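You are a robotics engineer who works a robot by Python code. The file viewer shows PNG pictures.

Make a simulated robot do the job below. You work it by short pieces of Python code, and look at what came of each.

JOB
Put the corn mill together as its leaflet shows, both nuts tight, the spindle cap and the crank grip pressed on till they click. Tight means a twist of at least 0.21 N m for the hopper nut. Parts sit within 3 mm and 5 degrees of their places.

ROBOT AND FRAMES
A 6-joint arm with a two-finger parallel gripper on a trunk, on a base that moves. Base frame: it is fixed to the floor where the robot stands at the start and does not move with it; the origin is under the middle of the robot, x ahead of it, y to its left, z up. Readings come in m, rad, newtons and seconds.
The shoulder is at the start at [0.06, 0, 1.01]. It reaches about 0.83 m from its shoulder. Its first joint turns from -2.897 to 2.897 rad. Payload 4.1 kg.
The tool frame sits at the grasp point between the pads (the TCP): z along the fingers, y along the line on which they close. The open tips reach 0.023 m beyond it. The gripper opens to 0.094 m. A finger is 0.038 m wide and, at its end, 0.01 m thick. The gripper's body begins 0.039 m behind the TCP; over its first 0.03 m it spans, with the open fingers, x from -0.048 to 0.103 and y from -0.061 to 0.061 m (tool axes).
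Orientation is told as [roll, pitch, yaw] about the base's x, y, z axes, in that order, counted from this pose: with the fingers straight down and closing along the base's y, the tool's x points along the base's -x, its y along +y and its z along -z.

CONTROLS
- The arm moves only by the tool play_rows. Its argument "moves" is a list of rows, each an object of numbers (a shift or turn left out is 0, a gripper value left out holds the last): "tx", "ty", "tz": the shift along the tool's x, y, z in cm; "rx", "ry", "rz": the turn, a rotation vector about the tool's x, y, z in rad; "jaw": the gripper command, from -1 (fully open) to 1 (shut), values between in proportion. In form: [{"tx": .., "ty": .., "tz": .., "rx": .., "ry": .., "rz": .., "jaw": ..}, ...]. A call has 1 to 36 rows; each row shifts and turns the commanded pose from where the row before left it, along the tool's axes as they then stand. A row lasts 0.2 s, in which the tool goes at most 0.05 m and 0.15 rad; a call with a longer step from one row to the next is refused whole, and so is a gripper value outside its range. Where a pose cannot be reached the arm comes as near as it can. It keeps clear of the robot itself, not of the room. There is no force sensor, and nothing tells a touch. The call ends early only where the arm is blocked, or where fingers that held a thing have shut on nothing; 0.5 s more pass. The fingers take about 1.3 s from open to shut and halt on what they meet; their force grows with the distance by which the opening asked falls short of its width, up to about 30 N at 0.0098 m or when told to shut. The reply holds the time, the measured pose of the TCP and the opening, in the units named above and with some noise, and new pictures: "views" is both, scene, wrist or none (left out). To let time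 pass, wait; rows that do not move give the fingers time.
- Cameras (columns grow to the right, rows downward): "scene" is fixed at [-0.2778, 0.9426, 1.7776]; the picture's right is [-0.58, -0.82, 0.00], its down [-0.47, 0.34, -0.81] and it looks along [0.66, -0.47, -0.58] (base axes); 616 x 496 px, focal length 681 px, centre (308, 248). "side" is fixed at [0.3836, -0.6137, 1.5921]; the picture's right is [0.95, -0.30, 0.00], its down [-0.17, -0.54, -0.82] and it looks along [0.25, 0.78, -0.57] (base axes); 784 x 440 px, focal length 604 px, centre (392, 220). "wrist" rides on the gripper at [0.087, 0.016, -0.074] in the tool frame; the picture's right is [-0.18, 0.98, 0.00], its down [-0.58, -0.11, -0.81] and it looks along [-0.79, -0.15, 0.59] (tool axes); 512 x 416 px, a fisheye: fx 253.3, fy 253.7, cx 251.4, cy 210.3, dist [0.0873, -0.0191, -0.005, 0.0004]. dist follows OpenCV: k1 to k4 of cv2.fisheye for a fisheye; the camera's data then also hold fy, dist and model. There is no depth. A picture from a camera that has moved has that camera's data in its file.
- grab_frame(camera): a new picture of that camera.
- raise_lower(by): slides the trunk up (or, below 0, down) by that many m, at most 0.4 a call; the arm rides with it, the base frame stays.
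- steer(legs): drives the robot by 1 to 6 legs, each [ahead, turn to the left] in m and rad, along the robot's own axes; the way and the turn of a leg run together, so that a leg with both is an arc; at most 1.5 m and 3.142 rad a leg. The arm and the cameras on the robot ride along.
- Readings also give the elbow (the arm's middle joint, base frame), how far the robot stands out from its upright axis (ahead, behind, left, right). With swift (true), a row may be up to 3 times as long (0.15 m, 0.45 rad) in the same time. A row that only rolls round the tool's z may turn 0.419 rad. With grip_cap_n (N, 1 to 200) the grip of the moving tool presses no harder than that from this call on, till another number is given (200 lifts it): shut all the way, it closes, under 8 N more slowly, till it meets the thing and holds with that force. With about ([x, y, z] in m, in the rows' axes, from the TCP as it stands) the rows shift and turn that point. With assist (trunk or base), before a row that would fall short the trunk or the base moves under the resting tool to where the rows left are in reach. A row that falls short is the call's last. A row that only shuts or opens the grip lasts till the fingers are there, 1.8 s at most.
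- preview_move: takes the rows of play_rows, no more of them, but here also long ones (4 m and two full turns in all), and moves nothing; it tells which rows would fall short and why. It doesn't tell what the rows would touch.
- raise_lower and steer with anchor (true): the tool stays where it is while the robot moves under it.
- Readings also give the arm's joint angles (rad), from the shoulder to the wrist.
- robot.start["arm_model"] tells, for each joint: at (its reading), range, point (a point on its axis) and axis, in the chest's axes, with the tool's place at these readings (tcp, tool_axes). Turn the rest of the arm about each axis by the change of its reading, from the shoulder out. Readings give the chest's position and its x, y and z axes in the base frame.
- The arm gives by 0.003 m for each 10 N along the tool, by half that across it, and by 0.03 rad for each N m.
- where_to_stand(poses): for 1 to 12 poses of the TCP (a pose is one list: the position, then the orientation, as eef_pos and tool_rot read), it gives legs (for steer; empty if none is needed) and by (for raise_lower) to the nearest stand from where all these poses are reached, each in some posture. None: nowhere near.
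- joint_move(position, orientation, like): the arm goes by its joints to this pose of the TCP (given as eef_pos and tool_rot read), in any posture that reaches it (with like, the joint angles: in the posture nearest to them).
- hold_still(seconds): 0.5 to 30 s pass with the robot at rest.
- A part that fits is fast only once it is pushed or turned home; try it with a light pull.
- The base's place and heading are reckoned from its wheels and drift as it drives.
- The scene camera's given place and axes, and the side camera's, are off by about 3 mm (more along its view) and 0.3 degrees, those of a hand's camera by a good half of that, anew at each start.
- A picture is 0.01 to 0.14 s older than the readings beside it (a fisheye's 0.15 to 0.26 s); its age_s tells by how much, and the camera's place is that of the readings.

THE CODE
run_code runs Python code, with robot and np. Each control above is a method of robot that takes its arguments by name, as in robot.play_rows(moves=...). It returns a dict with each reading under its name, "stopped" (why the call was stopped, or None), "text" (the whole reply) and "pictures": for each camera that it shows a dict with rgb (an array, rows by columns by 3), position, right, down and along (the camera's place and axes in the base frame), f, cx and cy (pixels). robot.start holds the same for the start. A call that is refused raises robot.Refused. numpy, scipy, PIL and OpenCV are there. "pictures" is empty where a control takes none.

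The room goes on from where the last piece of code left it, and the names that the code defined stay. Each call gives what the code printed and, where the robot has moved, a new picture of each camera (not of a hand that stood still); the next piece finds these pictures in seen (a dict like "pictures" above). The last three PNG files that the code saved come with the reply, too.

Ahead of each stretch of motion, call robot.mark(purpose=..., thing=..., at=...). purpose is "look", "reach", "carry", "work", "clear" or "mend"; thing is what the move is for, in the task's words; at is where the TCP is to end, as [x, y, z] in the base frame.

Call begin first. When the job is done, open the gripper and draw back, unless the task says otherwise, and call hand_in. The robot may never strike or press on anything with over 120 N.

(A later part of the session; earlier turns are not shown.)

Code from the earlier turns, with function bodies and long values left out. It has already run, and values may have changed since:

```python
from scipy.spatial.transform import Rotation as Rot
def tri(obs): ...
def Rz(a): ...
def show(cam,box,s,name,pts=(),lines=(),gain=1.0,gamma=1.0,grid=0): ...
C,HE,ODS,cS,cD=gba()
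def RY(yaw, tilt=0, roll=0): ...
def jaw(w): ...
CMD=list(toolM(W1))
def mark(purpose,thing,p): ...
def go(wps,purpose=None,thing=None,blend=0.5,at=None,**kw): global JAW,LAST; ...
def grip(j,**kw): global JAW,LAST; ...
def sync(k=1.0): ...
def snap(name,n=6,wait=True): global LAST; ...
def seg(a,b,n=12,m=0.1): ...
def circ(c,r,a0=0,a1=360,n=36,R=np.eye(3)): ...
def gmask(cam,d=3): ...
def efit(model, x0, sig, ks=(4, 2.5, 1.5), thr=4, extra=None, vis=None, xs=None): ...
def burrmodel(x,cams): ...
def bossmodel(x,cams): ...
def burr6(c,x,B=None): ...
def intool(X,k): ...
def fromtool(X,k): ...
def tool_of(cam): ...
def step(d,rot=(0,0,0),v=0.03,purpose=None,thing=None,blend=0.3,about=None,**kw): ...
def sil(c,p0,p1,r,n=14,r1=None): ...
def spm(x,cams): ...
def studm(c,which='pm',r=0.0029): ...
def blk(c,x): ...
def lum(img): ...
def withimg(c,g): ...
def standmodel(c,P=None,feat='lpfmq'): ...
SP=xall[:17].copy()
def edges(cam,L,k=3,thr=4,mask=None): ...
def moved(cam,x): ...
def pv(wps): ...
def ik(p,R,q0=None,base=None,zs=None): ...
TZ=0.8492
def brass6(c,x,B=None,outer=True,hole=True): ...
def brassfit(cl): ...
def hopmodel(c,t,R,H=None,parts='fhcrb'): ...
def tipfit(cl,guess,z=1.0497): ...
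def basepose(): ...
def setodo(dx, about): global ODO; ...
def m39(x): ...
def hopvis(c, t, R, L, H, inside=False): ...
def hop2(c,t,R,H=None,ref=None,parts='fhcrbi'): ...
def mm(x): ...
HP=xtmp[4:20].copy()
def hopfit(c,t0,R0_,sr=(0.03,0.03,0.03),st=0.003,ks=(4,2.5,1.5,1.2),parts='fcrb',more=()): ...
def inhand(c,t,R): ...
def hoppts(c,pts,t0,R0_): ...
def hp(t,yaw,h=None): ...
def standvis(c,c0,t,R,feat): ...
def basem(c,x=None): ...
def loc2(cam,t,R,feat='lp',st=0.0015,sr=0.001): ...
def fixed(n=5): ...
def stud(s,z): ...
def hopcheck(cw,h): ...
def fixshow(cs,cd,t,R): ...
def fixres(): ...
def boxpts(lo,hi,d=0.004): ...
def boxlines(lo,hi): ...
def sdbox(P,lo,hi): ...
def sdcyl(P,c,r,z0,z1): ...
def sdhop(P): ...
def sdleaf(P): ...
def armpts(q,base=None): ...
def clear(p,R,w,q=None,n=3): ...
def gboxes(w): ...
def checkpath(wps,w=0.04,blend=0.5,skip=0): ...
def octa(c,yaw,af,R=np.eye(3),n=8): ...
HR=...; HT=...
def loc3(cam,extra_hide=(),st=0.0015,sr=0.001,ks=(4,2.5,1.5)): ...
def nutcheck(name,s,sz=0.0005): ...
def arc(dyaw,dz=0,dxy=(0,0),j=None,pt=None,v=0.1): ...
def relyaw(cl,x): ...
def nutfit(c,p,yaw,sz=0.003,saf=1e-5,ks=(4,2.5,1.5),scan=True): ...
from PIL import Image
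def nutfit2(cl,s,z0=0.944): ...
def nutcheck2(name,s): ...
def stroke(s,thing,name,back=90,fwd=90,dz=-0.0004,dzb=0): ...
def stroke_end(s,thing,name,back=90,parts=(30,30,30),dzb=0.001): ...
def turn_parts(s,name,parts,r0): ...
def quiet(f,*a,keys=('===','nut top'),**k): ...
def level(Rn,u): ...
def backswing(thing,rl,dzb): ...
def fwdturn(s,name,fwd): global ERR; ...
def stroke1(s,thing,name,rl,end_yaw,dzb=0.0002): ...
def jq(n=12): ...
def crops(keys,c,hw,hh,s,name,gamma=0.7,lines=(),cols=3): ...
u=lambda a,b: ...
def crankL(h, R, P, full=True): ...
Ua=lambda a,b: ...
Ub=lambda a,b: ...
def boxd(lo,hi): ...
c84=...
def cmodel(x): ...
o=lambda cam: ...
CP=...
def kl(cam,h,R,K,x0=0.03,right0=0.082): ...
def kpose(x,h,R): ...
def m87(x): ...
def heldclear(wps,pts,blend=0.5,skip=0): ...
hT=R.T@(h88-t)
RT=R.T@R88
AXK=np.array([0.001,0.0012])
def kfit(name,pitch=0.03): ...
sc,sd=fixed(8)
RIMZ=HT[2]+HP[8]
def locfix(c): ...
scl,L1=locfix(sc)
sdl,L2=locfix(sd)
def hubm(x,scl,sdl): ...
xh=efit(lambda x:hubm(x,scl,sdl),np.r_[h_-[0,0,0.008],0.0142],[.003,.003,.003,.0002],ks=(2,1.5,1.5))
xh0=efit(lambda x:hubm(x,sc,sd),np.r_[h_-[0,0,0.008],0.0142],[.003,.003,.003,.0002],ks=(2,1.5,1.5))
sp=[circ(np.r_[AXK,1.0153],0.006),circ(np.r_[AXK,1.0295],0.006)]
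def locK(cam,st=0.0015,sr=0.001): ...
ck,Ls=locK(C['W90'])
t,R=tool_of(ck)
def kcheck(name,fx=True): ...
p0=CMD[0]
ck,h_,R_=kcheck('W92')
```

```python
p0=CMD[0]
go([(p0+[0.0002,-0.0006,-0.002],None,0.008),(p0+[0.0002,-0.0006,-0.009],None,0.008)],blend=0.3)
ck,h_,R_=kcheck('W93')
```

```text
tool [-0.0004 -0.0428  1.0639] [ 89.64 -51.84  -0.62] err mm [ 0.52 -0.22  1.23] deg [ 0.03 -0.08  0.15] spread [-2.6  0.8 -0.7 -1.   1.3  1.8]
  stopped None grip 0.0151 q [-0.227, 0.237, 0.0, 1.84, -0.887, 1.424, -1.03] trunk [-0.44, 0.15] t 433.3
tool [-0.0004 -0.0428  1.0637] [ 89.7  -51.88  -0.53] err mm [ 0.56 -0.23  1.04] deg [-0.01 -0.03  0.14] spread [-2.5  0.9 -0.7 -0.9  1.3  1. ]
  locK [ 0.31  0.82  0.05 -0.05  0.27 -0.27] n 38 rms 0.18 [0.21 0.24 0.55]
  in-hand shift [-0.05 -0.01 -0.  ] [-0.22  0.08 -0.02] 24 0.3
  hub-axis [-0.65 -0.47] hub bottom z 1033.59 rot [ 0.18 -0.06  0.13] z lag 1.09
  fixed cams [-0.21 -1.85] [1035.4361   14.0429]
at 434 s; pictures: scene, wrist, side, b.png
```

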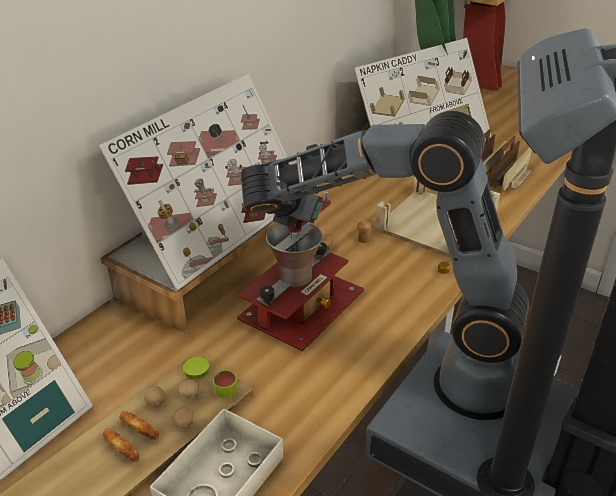

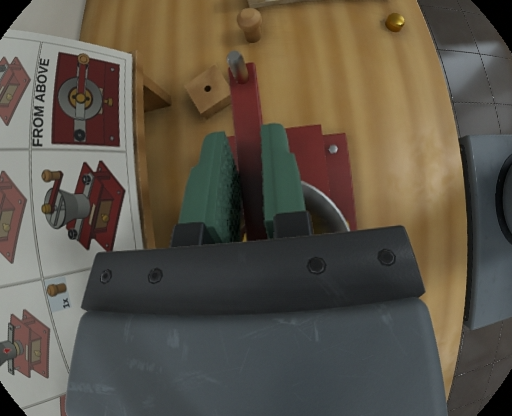

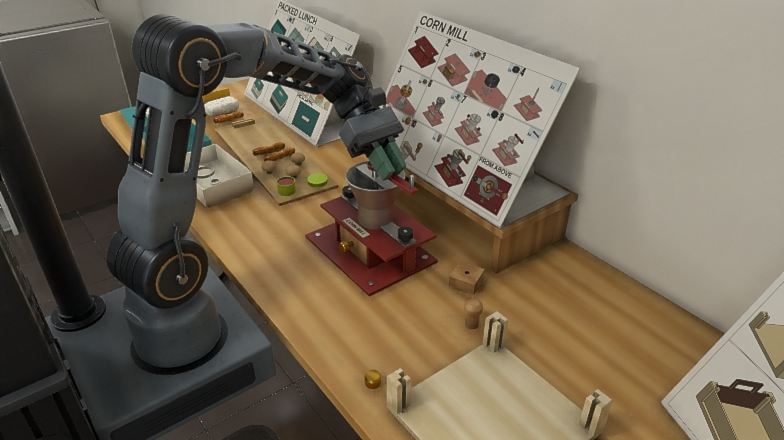

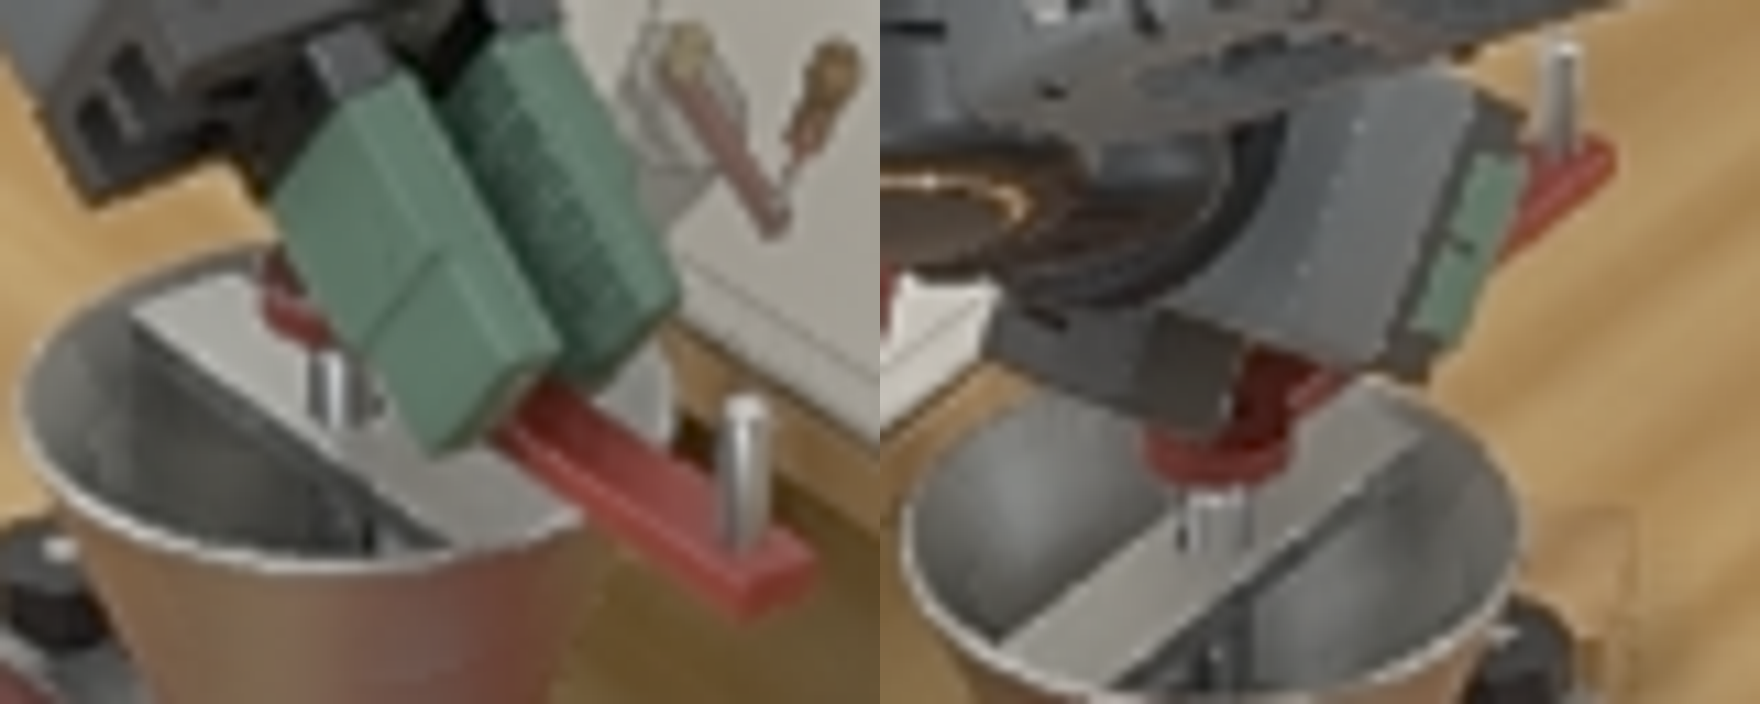

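```python
step([0.0003,0.0004,-0.005],v=0.008)
ck,h_,R_=kcheck('W94')
```

```text
tool [-0.     -0.0411  1.0589] [ 89.75 -51.91  -0.5 ] err mm [0.6  1.05 1.22] deg [-0.04 -0.01  0.16] spread [-1.6 -0.1 -1.  -0.3  0.7  0.3]
  stopped None grip 0.0151 q [-0.23, 0.248, 0.0, 1.845, -0.888, 1.417, -1.018] trunk [-0.44, 0.15] t 435.3
tool [ 0.0001 -0.0411  1.0589] [ 89.75 -51.87  -0.52] err mm [0.67 1.13 1.15] deg [ 0.   -0.02  0.18] spread [-1.5 -0.  -1.  -0.2  1.1  0. ]
  locK [ 0.69  0.54 -0.5   0.39 -0.1  -0.31] n 42 rms 0.18 [0.2  0.23 0.54]
  in-hand shift [-0.05 -0.01 -0.  ] [-0.31  0.09 -0.  ] 23 0.23
  hub-axis [0.17 1.07] hub bottom z 1028.19 rot [ 0.22 -0.08  0.17] z lag 0.65
  fixed cams [ 0.66 -0.24] [1029.6137   14.0471]
at 436 s; pictures: scene, wrist, side, b.png
```

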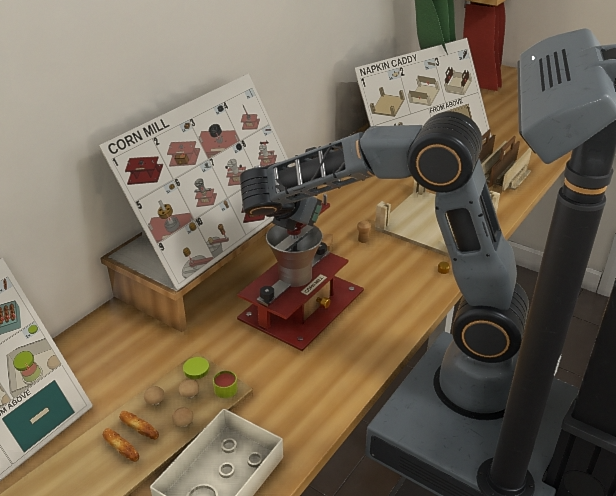

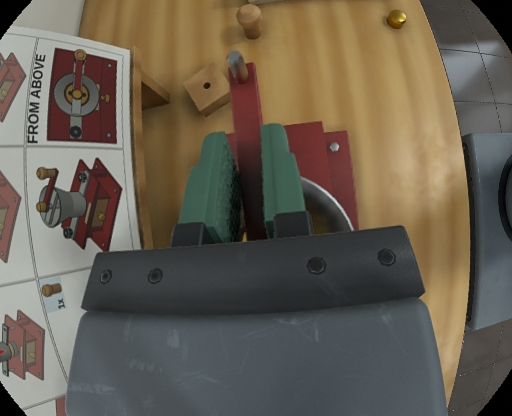

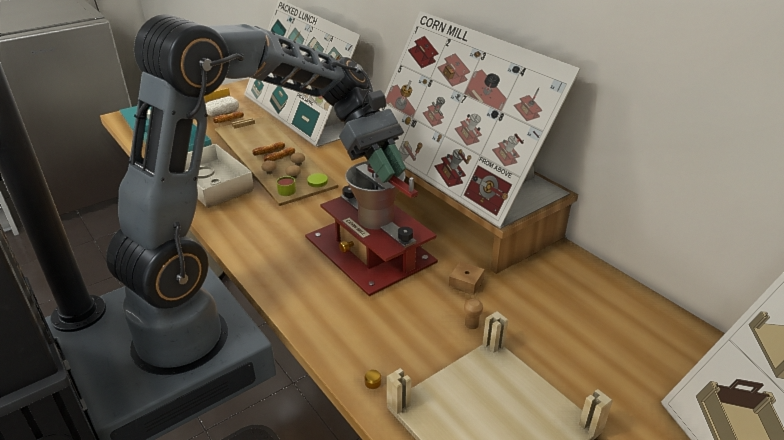

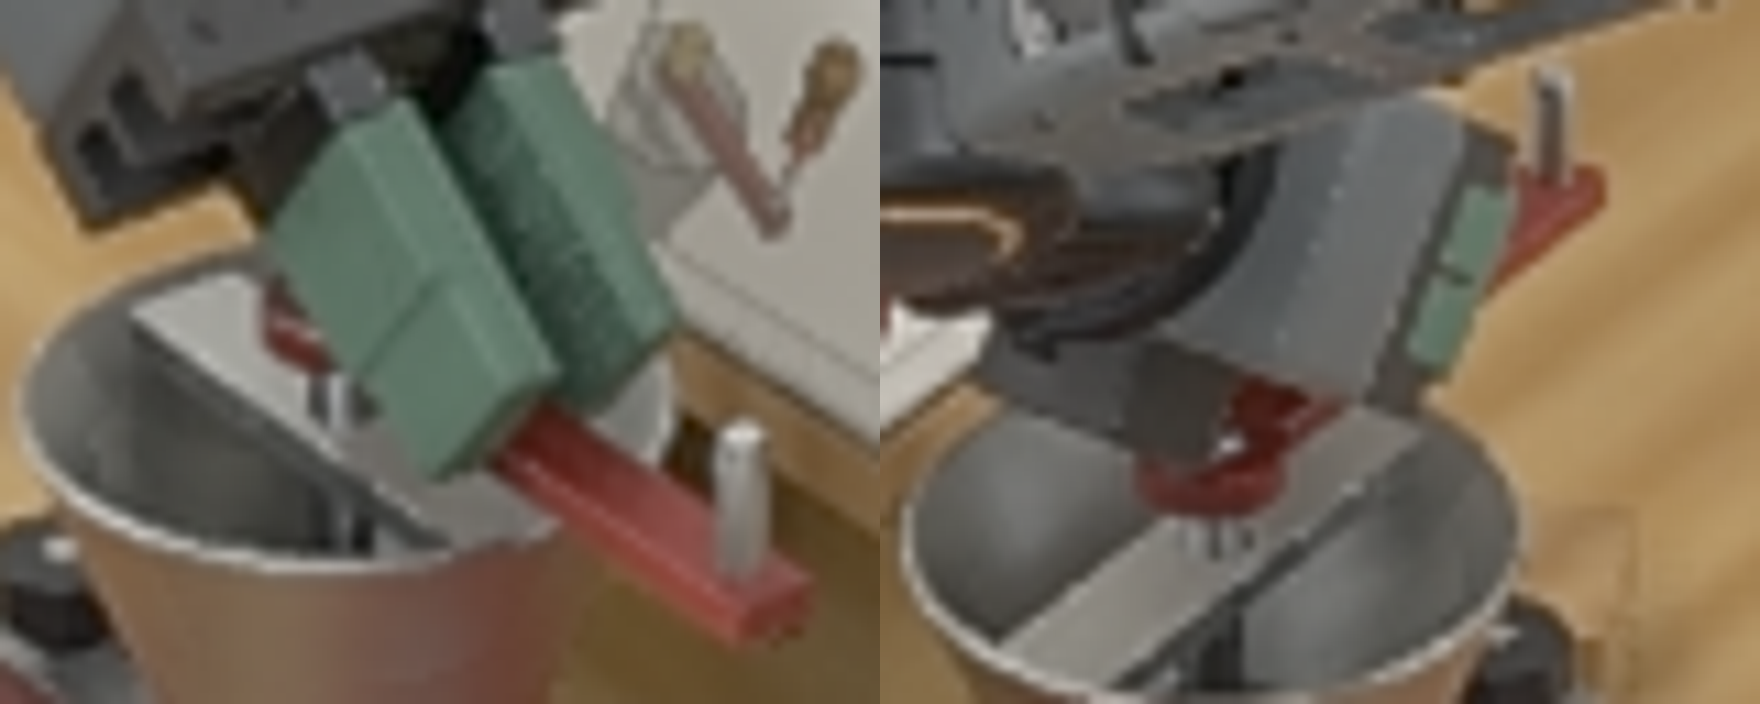

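```python
step([0,-0.0003,-0.0017],v=0.006)
ck,h_,R_=kcheck('W95')
```

```text
tool [ 0.0003 -0.0409  1.0584] [ 89.77 -51.69  -0.52] err mm [0.88 1.63 2.38] deg [ 0.18 -0.02  0.2 ] spread [-0.5  0.6 -2.4  0.1  1.3 -0.2]
  stopped None grip 0.0151 q [-0.23, 0.25, 0.0, 1.843, -0.885, 1.414, -1.018] trunk [-0.44, 0.15] t 436.4
tool [ 0.0003 -0.0409  1.0586] [ 89.72 -51.67  -0.58] err mm [0.91 1.63 2.55] deg [ 0.2  -0.06  0.2 ] spread [-0.6  0.6 -2.4 -0.1  1.3  0.5]
  locK [ 0.46  0.44 -0.48  0.39 -0.08 -0.32] n 43 rms 0.18 [0.2  0.22 0.53]
  in-hand shift [-0.05 -0.01 -0.  ] [-0.28  0.11 -0.  ] 23 0.23
  hub-axis [0.18 1.24] hub bottom z 1028.05 rot [ 0.41 -0.11  0.19] z lag 2.07
  fixed cams [ 0.67 -0.16] [1029.5494   14.0479]
at 437 s; pictures: scene, wrist, side, b.png
```

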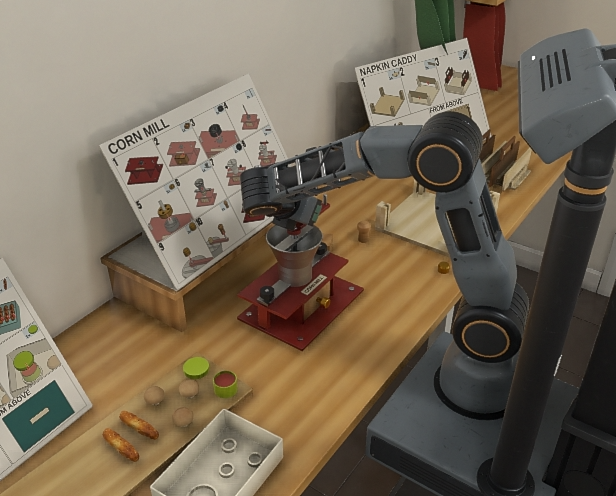

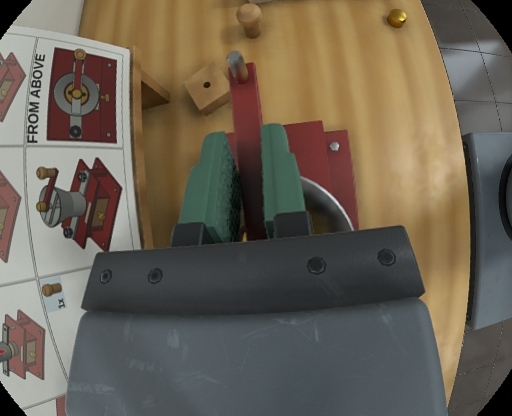

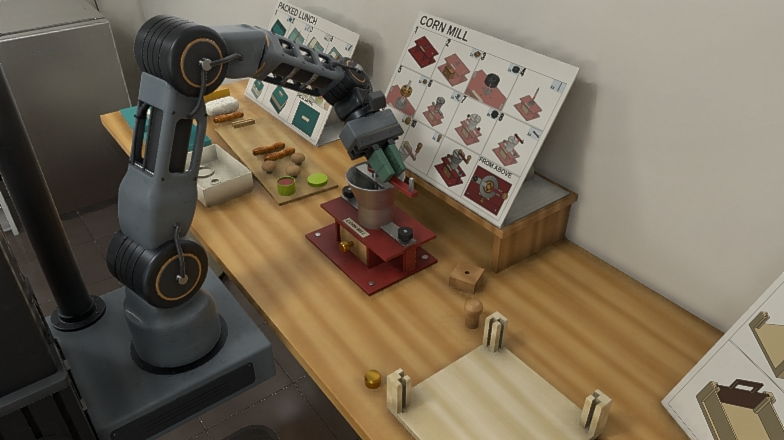

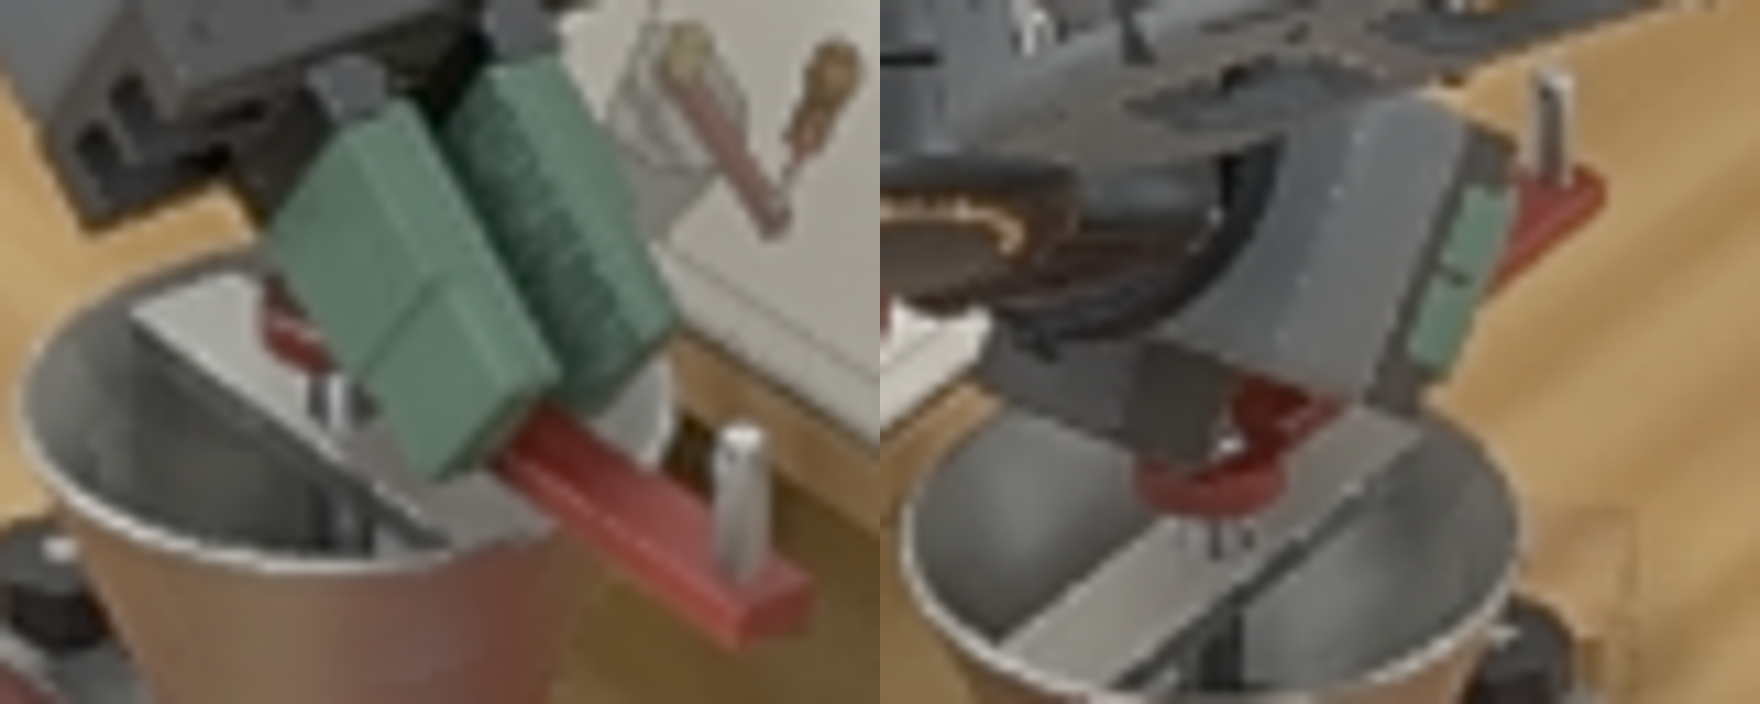

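```python
mark('clear','crank',CMD[0]); grip(jaw(0.045)); cw=snap('W96',6); sc,sd=fixed(8); C['S96']=sc; C['D96']=sd
crops([sd,sc],np.r_[0,-0.03,1.04],40,32,11,'b.png',0.7,cols=2)
capP=np.array([-0.207,-0.277,0.858]); grP=np.array([0.002,-0.277,0.873])
for nm,P in (('cap',capP),('grip',grP)):
    L=[]
    for k,c in C.items():
        uv=c.proj(P)
        if c.img.shape[1]==512 and 20<uv[0]<492 and 20<uv[1]<396 and not gmask(c)[int(uv[1]),int(uv[0])]: d=c.t-P; L.append((round(float(np.linalg.norm(d)),3),k,int(np.degrees(np.arcsin(d[2]/np.linalg.norm(d)))),int(np.degrees(np.arctan2(d[1],d[0])))))
    print(nm,sorted(L)[:22])
```

```text
tool [ 0.001  -0.0402  1.0568] [ 89.71 -51.65  -0.54] err mm [1.66 2.3  0.75] deg [ 0.21 -0.03  0.15] spread [-0.9 -1.1  0.6 -0.7 -0.5  1.5]
  stopped None grip 0.0454 q [-0.229, 0.25, 0.0, 1.845, -0.885, 1.412, -1.016] trunk [-0.44, 0.15] t 437.9
tool [ 0.001  -0.0403  1.0568] [ 89.7  -51.66  -0.54] err mm [1.67 2.23 0.75] deg [ 0.21 -0.03  0.15] spread [-0.9 -1.1  0.6 -0.6 -0.4  1.5]
cap [(0.152, 'W49', 61, 44), (0.152, 'W50', 61, 44), (0.18, 'W48', 66, 43), (0.213, 'W11', 25, 96), (0.213, 'W12', 25, 96), (0.234, 'W10', 34, 96), (0.361, 'W80a', 35, 39), (0.362, 'W76', 35, 39), (0.368, 'W75', 37, 39), (0.37, 'W74', 37, 39), (0.373, 'W73', 37, 39), (0.439, 'W94', 45, 51), (0.441, 'W93', 46, 51), (0.449, 'W92', 46, 51), (0.452, 'W90', 47, 51), (0.454, 'W91', 47, 51), (0.476, 'W84', 46, 63), (0.493, 'W0', 65, 172)]
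grip [(0.203, 'W49', 35, 161), (0.203, 'W50', 35, 161), (0.222, 'W48', 42, 162), (0.257, 'W78_0', 49, 90), (0.257, 'W78_2', 49, 89), (0.258, 'W77', 49, 90), (0.258, 'W78_1', 49, 89), (0.258, 'W78_3', 49, 89), (0.258, 'W78_6', 49, 89), (0.258, 'W78_8', 49, 90), (0.259, 'W78_4', 49, 89), (0.259, 'W78_5', 49, 89), (0.259, 'W78_7', 49, 89), (0.259, 'W78_9', 49, 90), (0.259, 'W79b', 49, 90), (0.362, 'W9', 14, 122), (0.374, 'W25', 35, 105), (0.376, 'W24', 35, 106), (0.382, 'W96', 50, 94), (0.383, 'W95', 50, 94), (0.384, 'W94', 50, 94), (0.386, 'W93', 51, 94)]
at 438 s; pictures: scene, wrist, side, b.png
```

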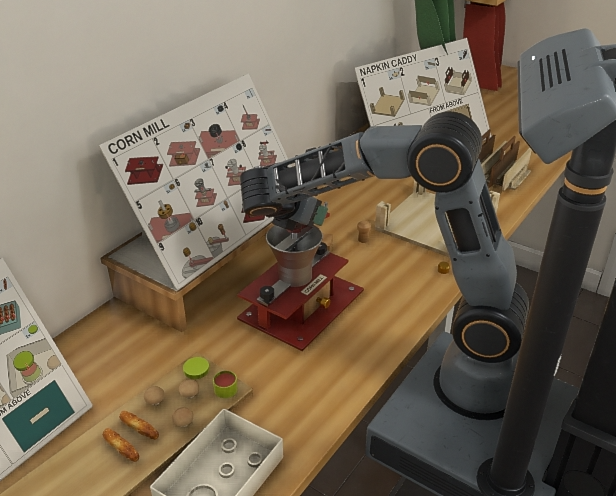

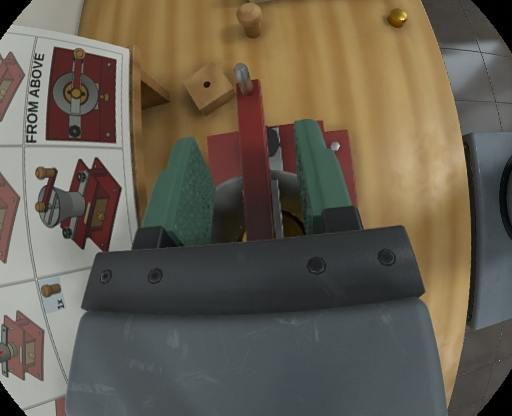

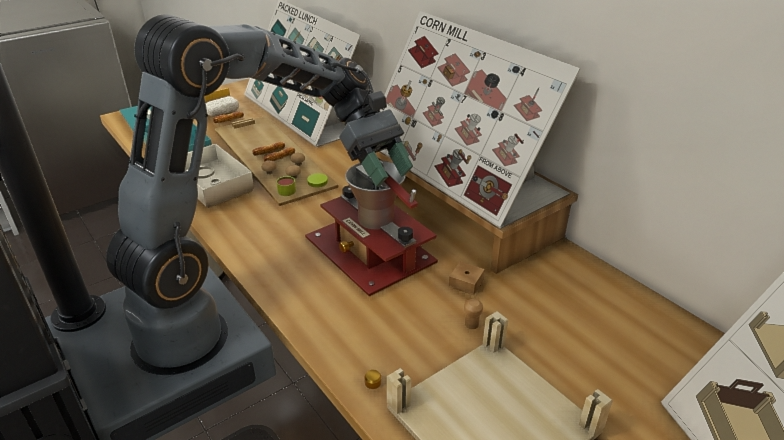

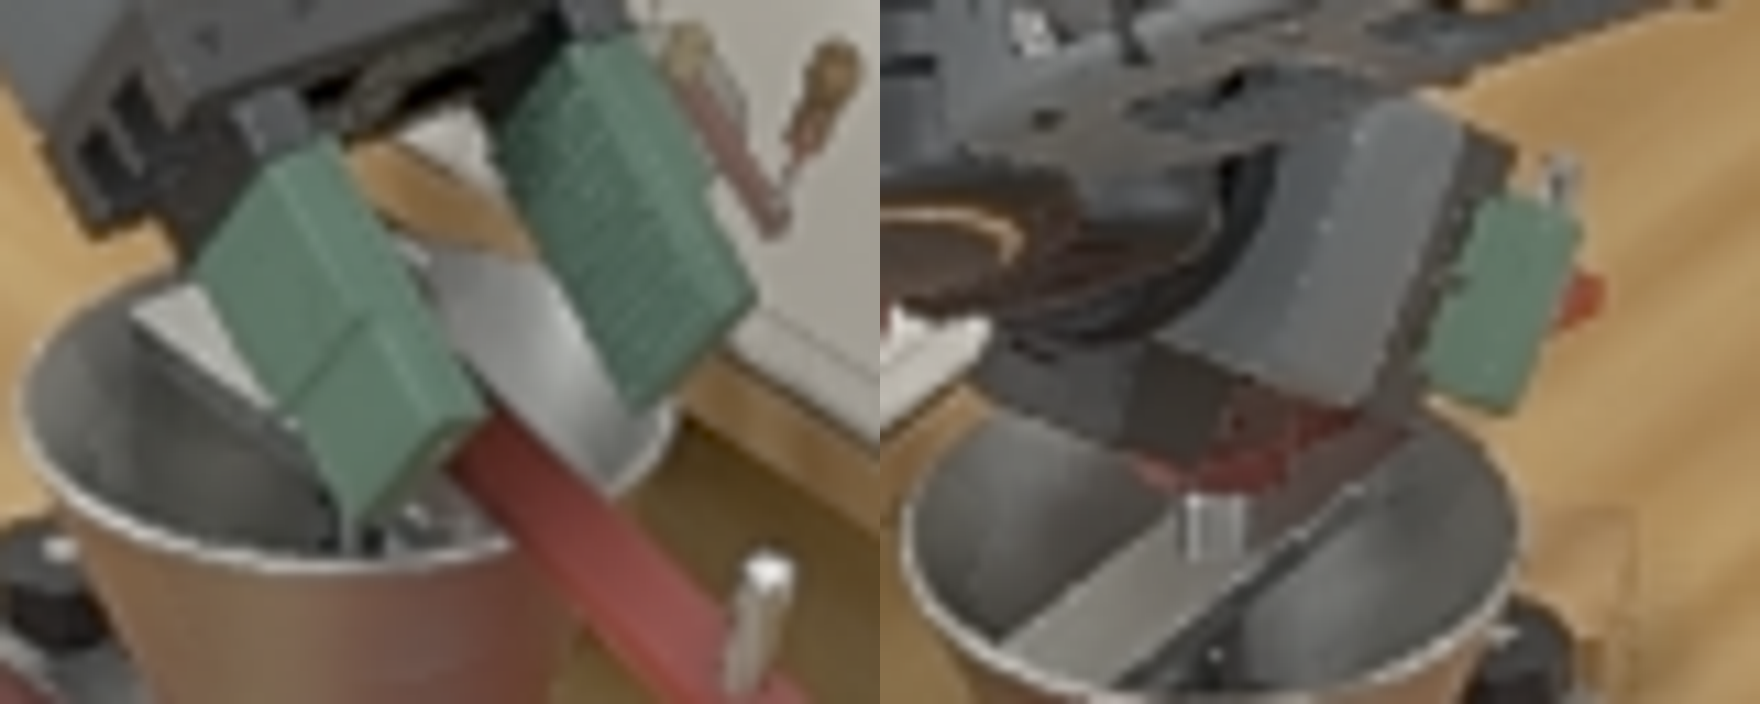

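```python
ck,_=locK(C['W96'])
def kt(pitch,yaw=0,roll=0,d=(0,0,0)):
    R_=Rz(np.radians(-90+yaw))@Rot.from_euler('y',np.radians(pitch)).as_matrix()@Rot.from_euler('x',np.radians(roll)).as_matrix(); piv=np.r_[AXK,1.0295]+[0,-0.006,0]+d
    return piv-R_@[0.006,0,-0.008],R_
def kdraw(h_,R_): return crankL(h_,R_,CP)+[circ(h_+R_@[0.1093,0,0.023],0.004,R=R_),circ(h_+R_@[0.1093,0,0.0],0.004,R=R_),circ(h_+R_@[0,0,-0.008],0.0141,90,270,R=R_)]
h_,R_=kt(12.5,-0.5)
crops([sd,sc],np.r_[0,-0.05,1.03],45,40,10,'b.png',0.7,cols=2,lines=kdraw(h_,R_))
show(ck,(190,50,320,250),5,'a.png',lines=kdraw(h_,R_),gamma=0.7)
ims=[]
crops(['W50','W12','W10'],capP,30,30,9,'c.png',0.8); a=np.array(Image.open('c.png'))
crops(['W50','W78_0','W9'],grP,45,45,6,'c.png',0.8); b=np.array(Image.open('c.png')); Image.fromarray(np.vstack([a,b])).save('c.png')
```

```text
locK [-0.24 -0.35  0.01 -0.02  0.02 -0.  ] n 7 rms 0.04 [0.33 0.25 0.65]
at 438 s; pictures: b.png, a.png, c.png
```

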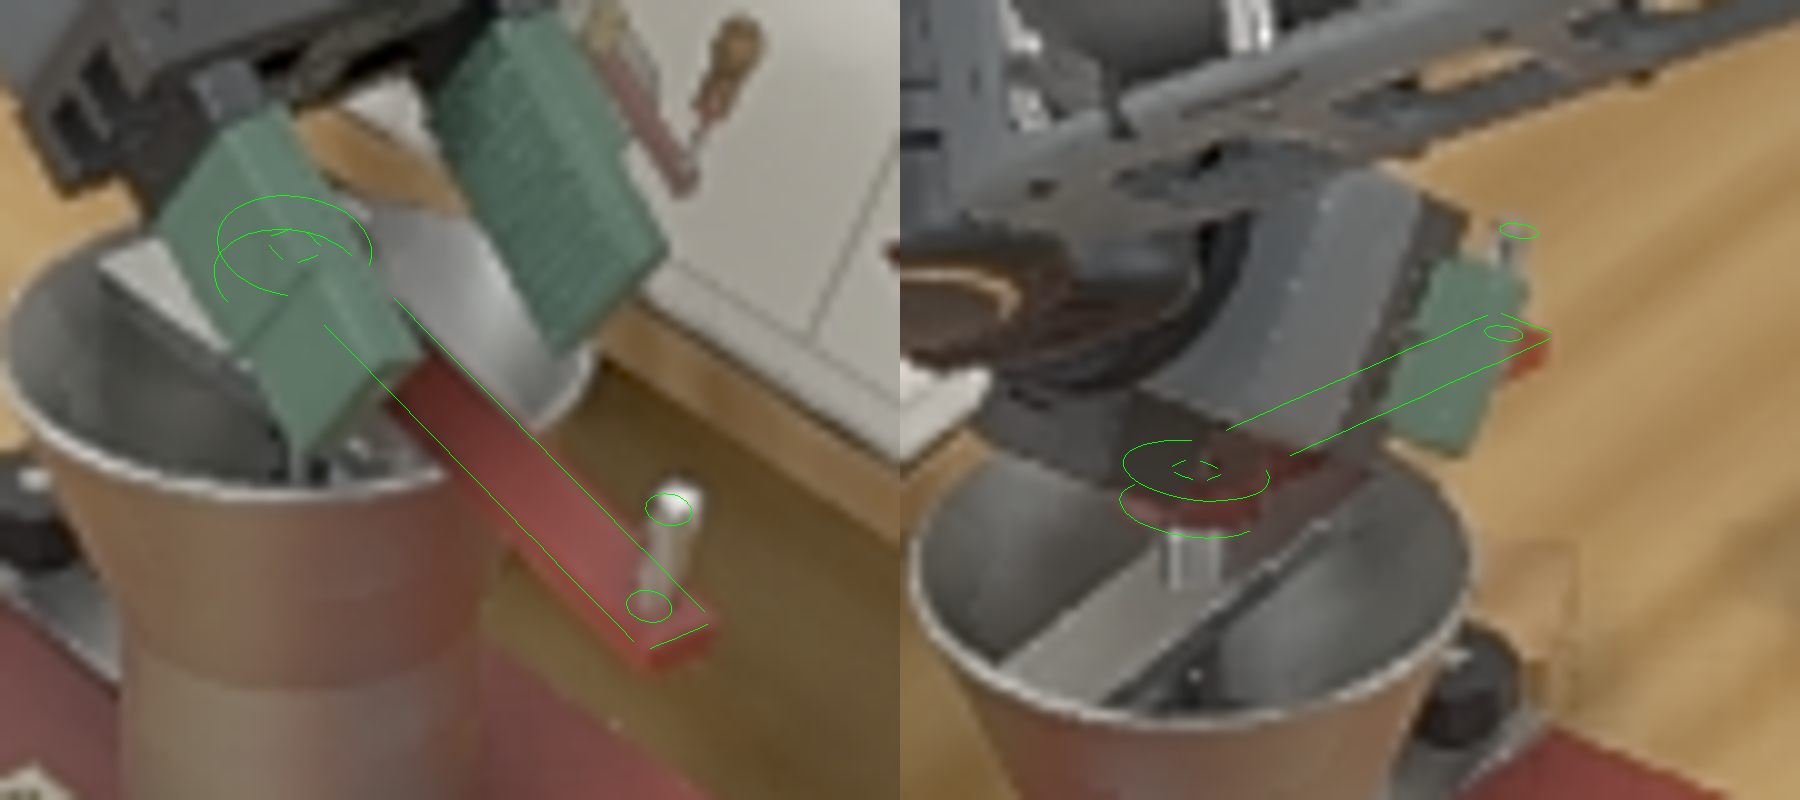

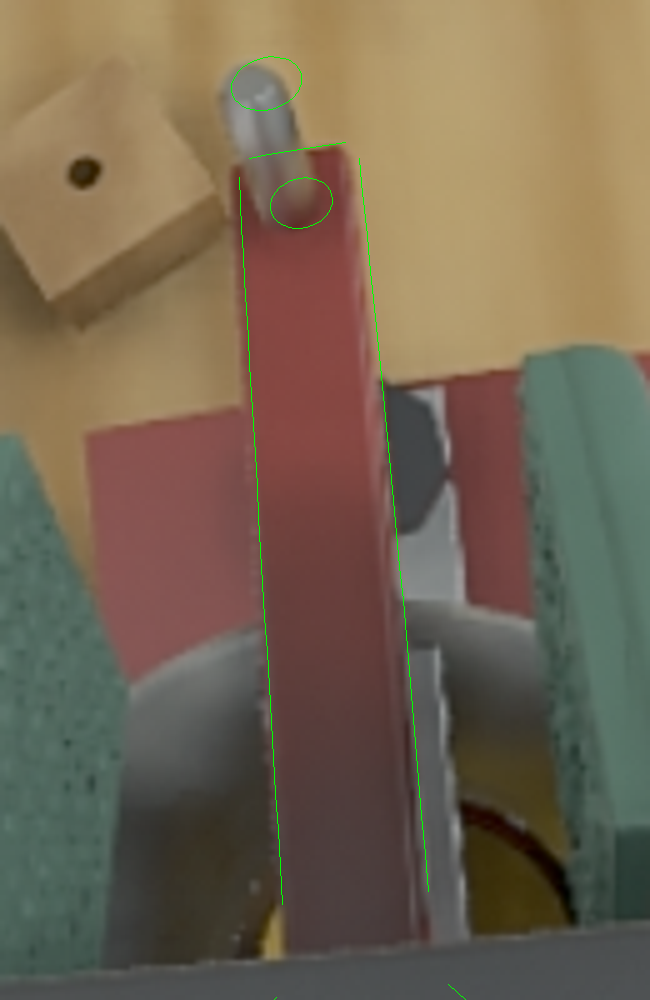

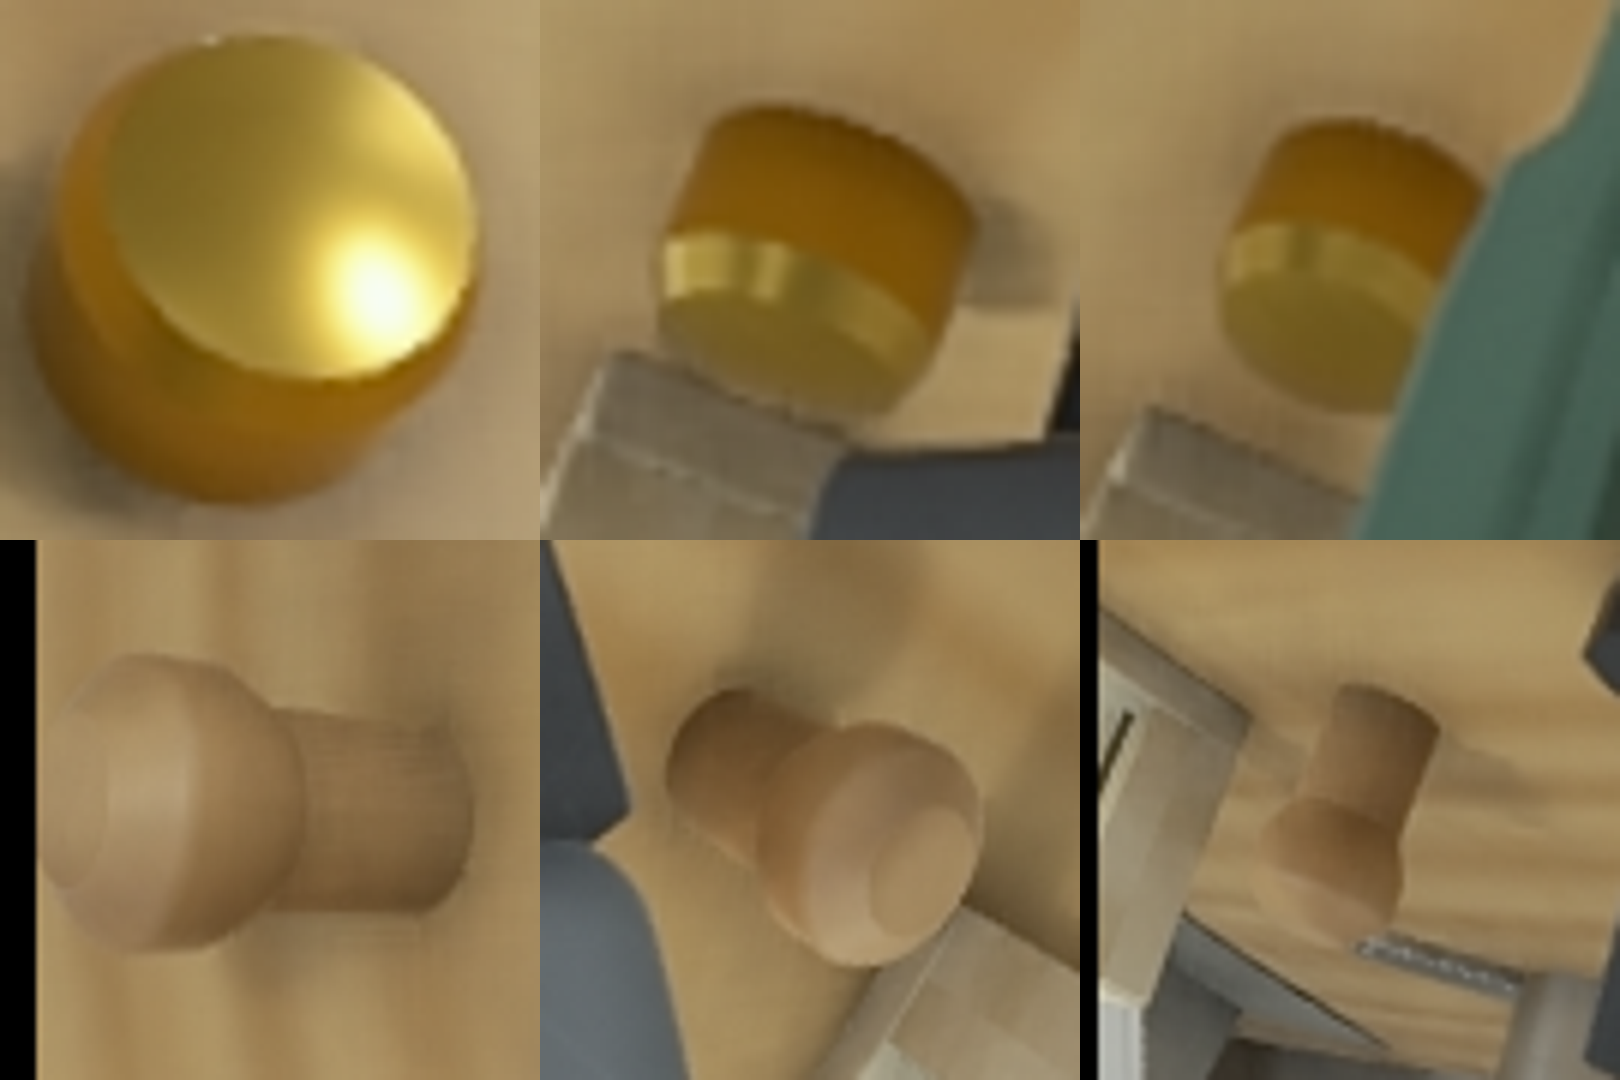

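```python
def azi(c,b,R=np.eye(3)): d=R.T@(c.t-b); return np.degrees(np.arctan2(d[1],d[0]))
def capL(c,b,P,R=np.eye(3),a=None):
    r,h1,r2,h2=P; a=azi(c,b,R) if a is None else a; u=R[:,2]
    return [(c,circ(b,r,a-75,a+75,20,R)),(c,circ(b+u*h2,r2,a+110,a+250,20,R))]+sil(c,b+u*0.002,b+u*(h1-0.002),r,5)
def mcap(x):
    o=[]
    for i,k in enumerate(['W50','W12','W48']):
        c=C[k]; b=np.r_[x[:2],TZ]+(x[6+3*(i-1):9+3*(i-1)] if i else 0); o+=capL(c,b,x[2:6]); a=azi(c,b)
        o+=[(c,circ(b+[0,0,x[3]],x[2],a-70,a+70,20))] if k=='W12' else [(c,circ(b+[0,0,x[5]],x[4],a-80,a+80,20))]
    return o
x=efit(mcap,np.r_[-0.207,-0.277,0.0125,0.014,0.0105,0.019,np.zeros(6)],[.003,.003,.002,.003,.002,.003]+[.001]*6,ks=(4,2.5,1.5)); print('cap',x*1000,efit.info['n'],efit.info['rms']); capB=np.r_[x[:2],TZ]; CAP=x[2:6]
crops(['W50'],capP,32,32,8,'a.png',0.8,lines=[l for c,l in mcap(x) if c is C['W50']],cols=1)
def grL(c,b,P,R=np.eye(3),a=None):
    r,h1,r1,rb,hb,rt,ht=P; a=azi(c,b,R) if a is None else a; u=R[:,2]
    return [(c,circ(b,r,a-75,a+75,16,R))]+sil(c,b+u*0.002,b+u*0.018,r,8)+[(c,circ(b+u*h1,r1,a-55,a+55,12,R)),(c,circ(b+u*hb,rb,a-105,a+105,26,R)),(c,circ(b+u*ht,rt,0,345,24,R))]
def mgr(x):
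    o=[]
    for i,k in enumerate(['W78_0','W50','W9']):
        o+=grL(C[k],np.r_[x[:2],TZ]+(x[9+3*(i-1):12+3*(i-1)] if i else 0),x[2:9])
    return o
x=efit(mgr,np.r_[0.002,-0.277,0.0105,0.028,0.0115,0.015,0.042,0.008,0.051,np.zeros(6)],[.003,.003,.002,.004,.002,.002,.004,.002,.004]+[.001]*6,ks=(4,2.5,1.5),thr=2); print('grip',x*1000,efit.info['n'],efit.info['rms']); grB=np.r_[x[:2],TZ]; GRP=x[2:9]
ims=[]
for k in ['W78_0','W50','W9']:
    crops([k],grP,45,45,6,'b.png',0.8,lines=[l for c,l in mgr(x) if c is C[k]],cols=1); ims.append(np.array(Image.open('b.png')))
Image.fromarray(np.hstack(ims)).save('b.png')
S_=C['S83']; show(S_,(370,160,520,285),6,'_1.png',gamma=0.8); show(sd,(360,290,540,440),5,'_2.png',gamma=0.8)
Image.fromarray(np.hstack([np.array(Image.open('_1.png')),np.array(Image.open('_2.png'))])).save('c.png'); import os; os.remove('_1.png'); os.remove('_2.png')
```

```text
cap [-206.2907 -277.6178   12.8673   13.0119   11.013    17.3863   -0.2724   -1.3901   -0.5391   -0.6345   -0.176     1.0213] 196 0.2140663849918493
grip [   2.3526 -276.8975   11.7267   26.3307   12.0044   15.728    43.6476    8.9953   50.5763    0.9778   -0.3709    0.1196    0.8568   -0.7612    0.1376] 241 0.27832884712012274
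at 438 s; pictures: a.png, b.png, c.png
```

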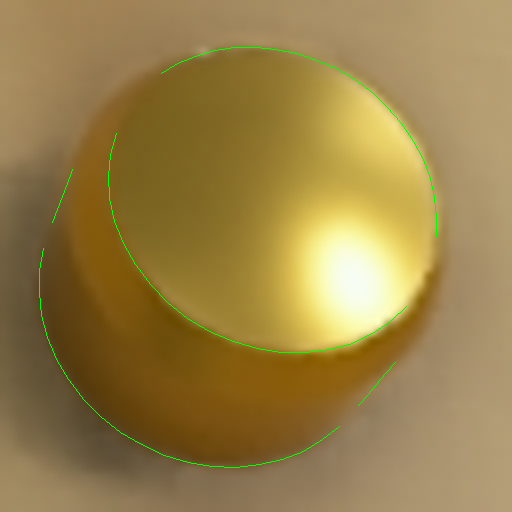

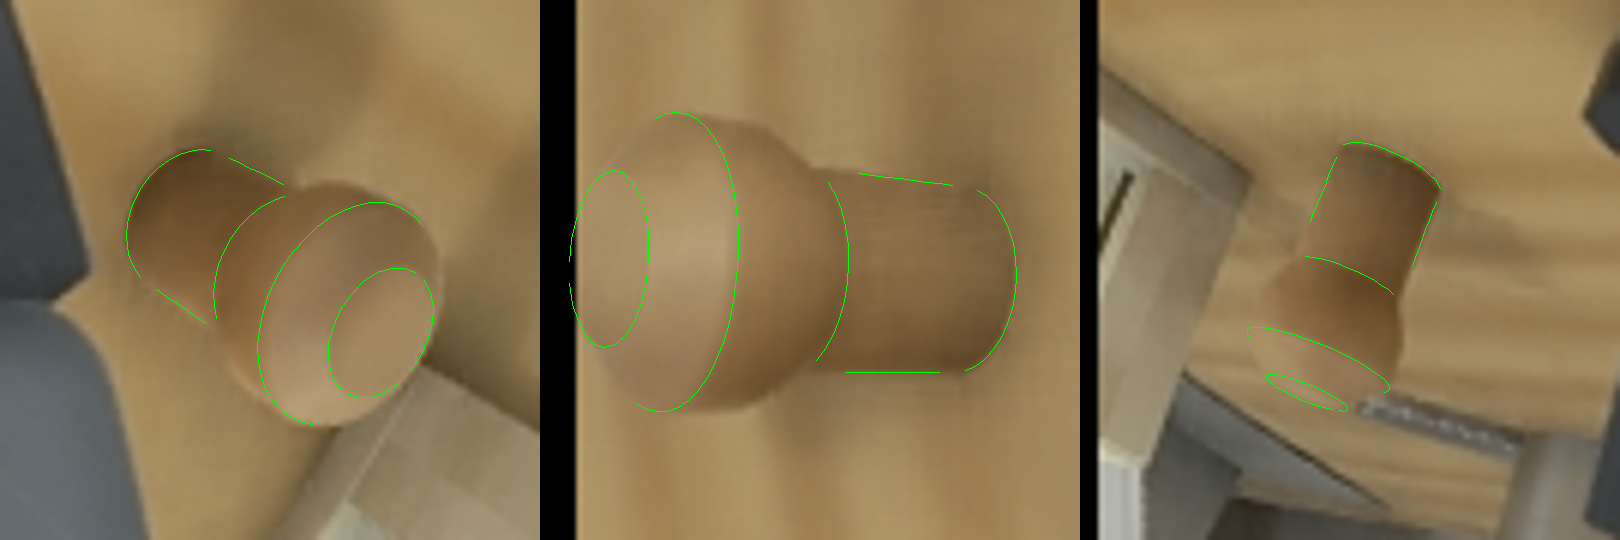

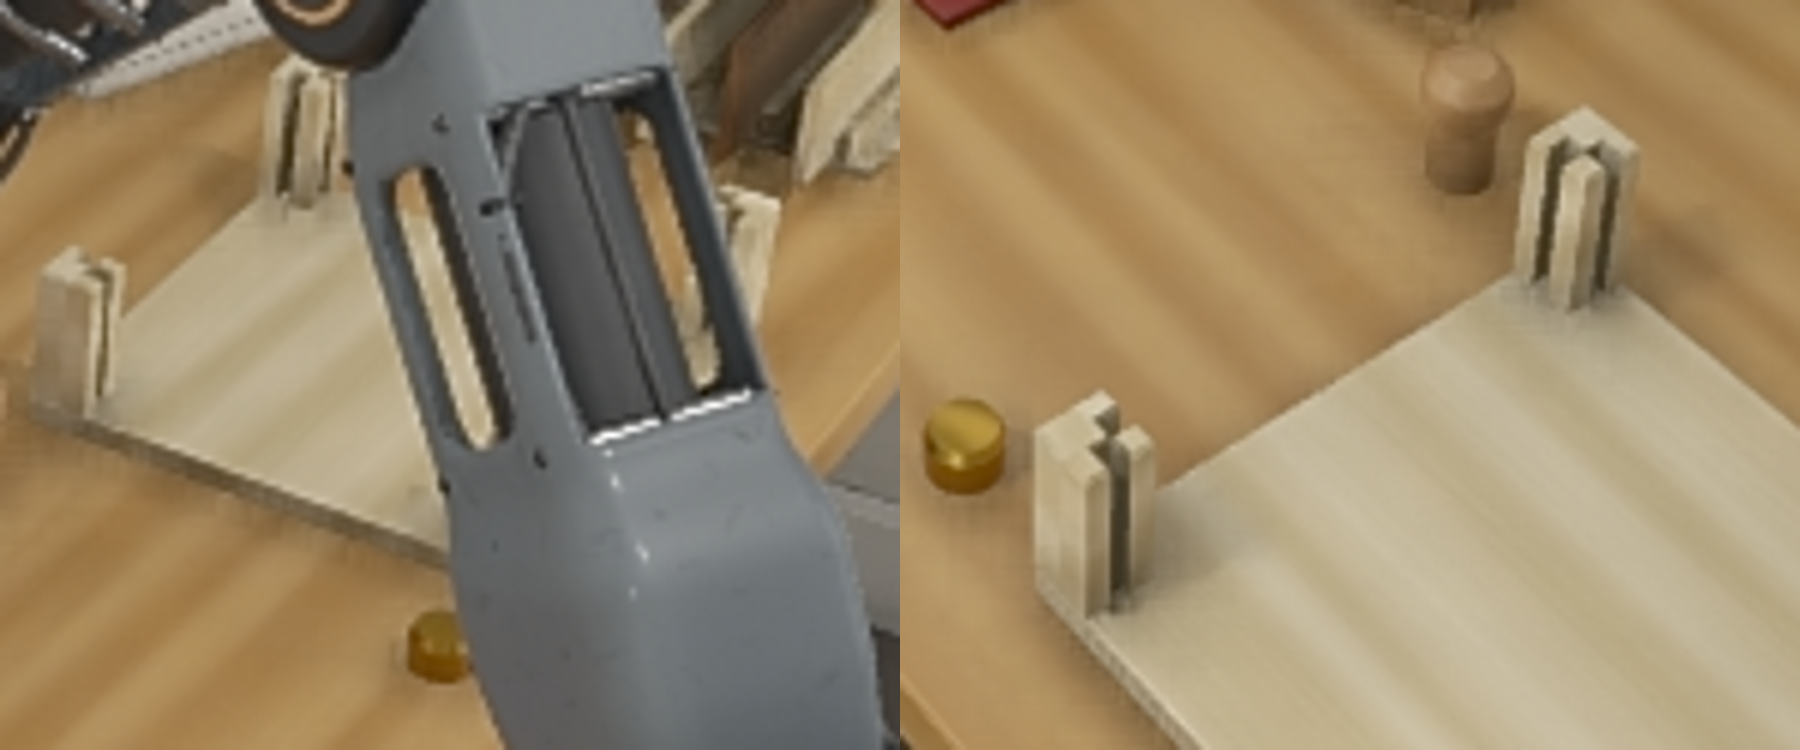

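```python
us=lambda a,b:np.array([370+a/6,160+b/6]); ud=lambda a,b:np.array([360+(a-900)/5,290+b/5])
for a,b in (((38,268),(1583,106)),((80,290),(1528,143)),((125,265),(1585,178))): print(tri([(S_,us(*a)),(sd,ud(*b))]))
zt=tri([(S_,us(38,268)),(sd,ud(1583,106))])[0][2]
for b in ((1101,389),(1036,428),(1087,473),(1153,438)): print('near post',sd.onz(ud(*b),zt))
q=None
for yaw in (90,75,60,45,30,0,-30,-60,-90):
    Rn=RY(yaw); p=capB+[0,0,0.0025+0.023]; q,e=ik(p,Rn,[0.9,0.3,0,2,0,0.9,0.9-np.radians(yaw)]); p2=grB+[0,0,0.03+0.023]; q2,e2=ik(p2,Rn,q); print(yaw,q,clear(p,Rn,0.042,q,3),'| grip',[c for c in clear(p2,Rn,0.05,q2,4) if c[0]!='grip'])
```

```text
(array([ 0.0008, -0.3292,  0.9217]), array([ 0.4873,  0.6122,  0.3318, -0.4087]))
(array([-0.0209, -0.3278,  0.9181]), array([ 1.0581,  1.287 ,  0.715 , -0.8598]))
(array([-0.0233, -0.353 ,  0.9219]), array([-0.1745, -0.2125, -0.1145,  0.1379]))
near post [-0.1942 -0.3291  0.9217]
near post [-0.2177 -0.3293  0.9217]
near post [-0.2159 -0.3508  0.9217]
near post [-0.1935 -0.3522  0.9217]
90 [ 0.94  0.27  0.    2.24 -0.    0.63 -2.51] [('table', 2.7), ('caddy', 16.7), ('arm-caddy', 92.0)] | grip [('table', 30.2), ('caddy', 33.6), ('block', 38.0)]
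75 [ 0.94  0.27  0.    2.24 -0.    0.63 -2.25] [('table', 2.7), ('caddy', 10.5), ('arm-caddy', 92.0)] | grip [('caddy', 30.1), ('table', 30.2), ('block', 45.5)]
60 [ 0.94  0.27  0.    2.24 -0.    0.63 -1.98] [('table', 2.7), ('caddy', 3.9), ('arm-caddy', 92.0)] | grip [('caddy', 22.7), ('table', 30.2), ('block', 53.4)]
45 [ 0.94  0.27  0.    2.24 -0.    0.63 -1.72] [('caddy', -2.8), ('table', 2.7), ('arm-caddy', 92.0)] | grip [('caddy', 13.1), ('table', 30.2), ('block', 54.4)]
30 [ 0.94  0.27  0.    2.24 -0.    0.63 -1.46] [('caddy', -5.7), ('table', 2.7), ('arm-caddy', 92.0)] | grip [('caddy', 9.1), ('table', 30.2), ('block', 46.8)]
0 [ 0.94  0.27  0.    2.24 -0.    0.63 -0.94] [('caddy', 0.4), ('table', 2.7), ('arm-caddy', 92.0)] | grip [('caddy', 13.6), ('table', 30.2), ('block', 34.1)]
-30 [ 0.94  0.27  0.    2.24 -0.    0.63 -0.41] [('caddy', -5.7), ('table', 2.7), ('arm-caddy', 92.0)] | grip [('caddy', 9.1), ('table', 30.2), ('block', 37.0)]
-60 [ 0.94  0.27  0.    2.24 -0.    0.63  0.11] [('table', 2.7), ('caddy', 5.7), ('arm-caddy', 92.0)] | grip [('caddy', 16.5), ('table', 30.2), ('block', 33.7)]
-90 [ 0.94  0.27  0.    2.24 -0.    0.63  0.63] [('table', 2.7), ('caddy', 6.6), ('arm-caddy', 92.0)] | grip [('table', 30.2), ('caddy', 33.5), ('block', 38.0)]
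at 438 s; pictures: none, as the robot has not moved
```

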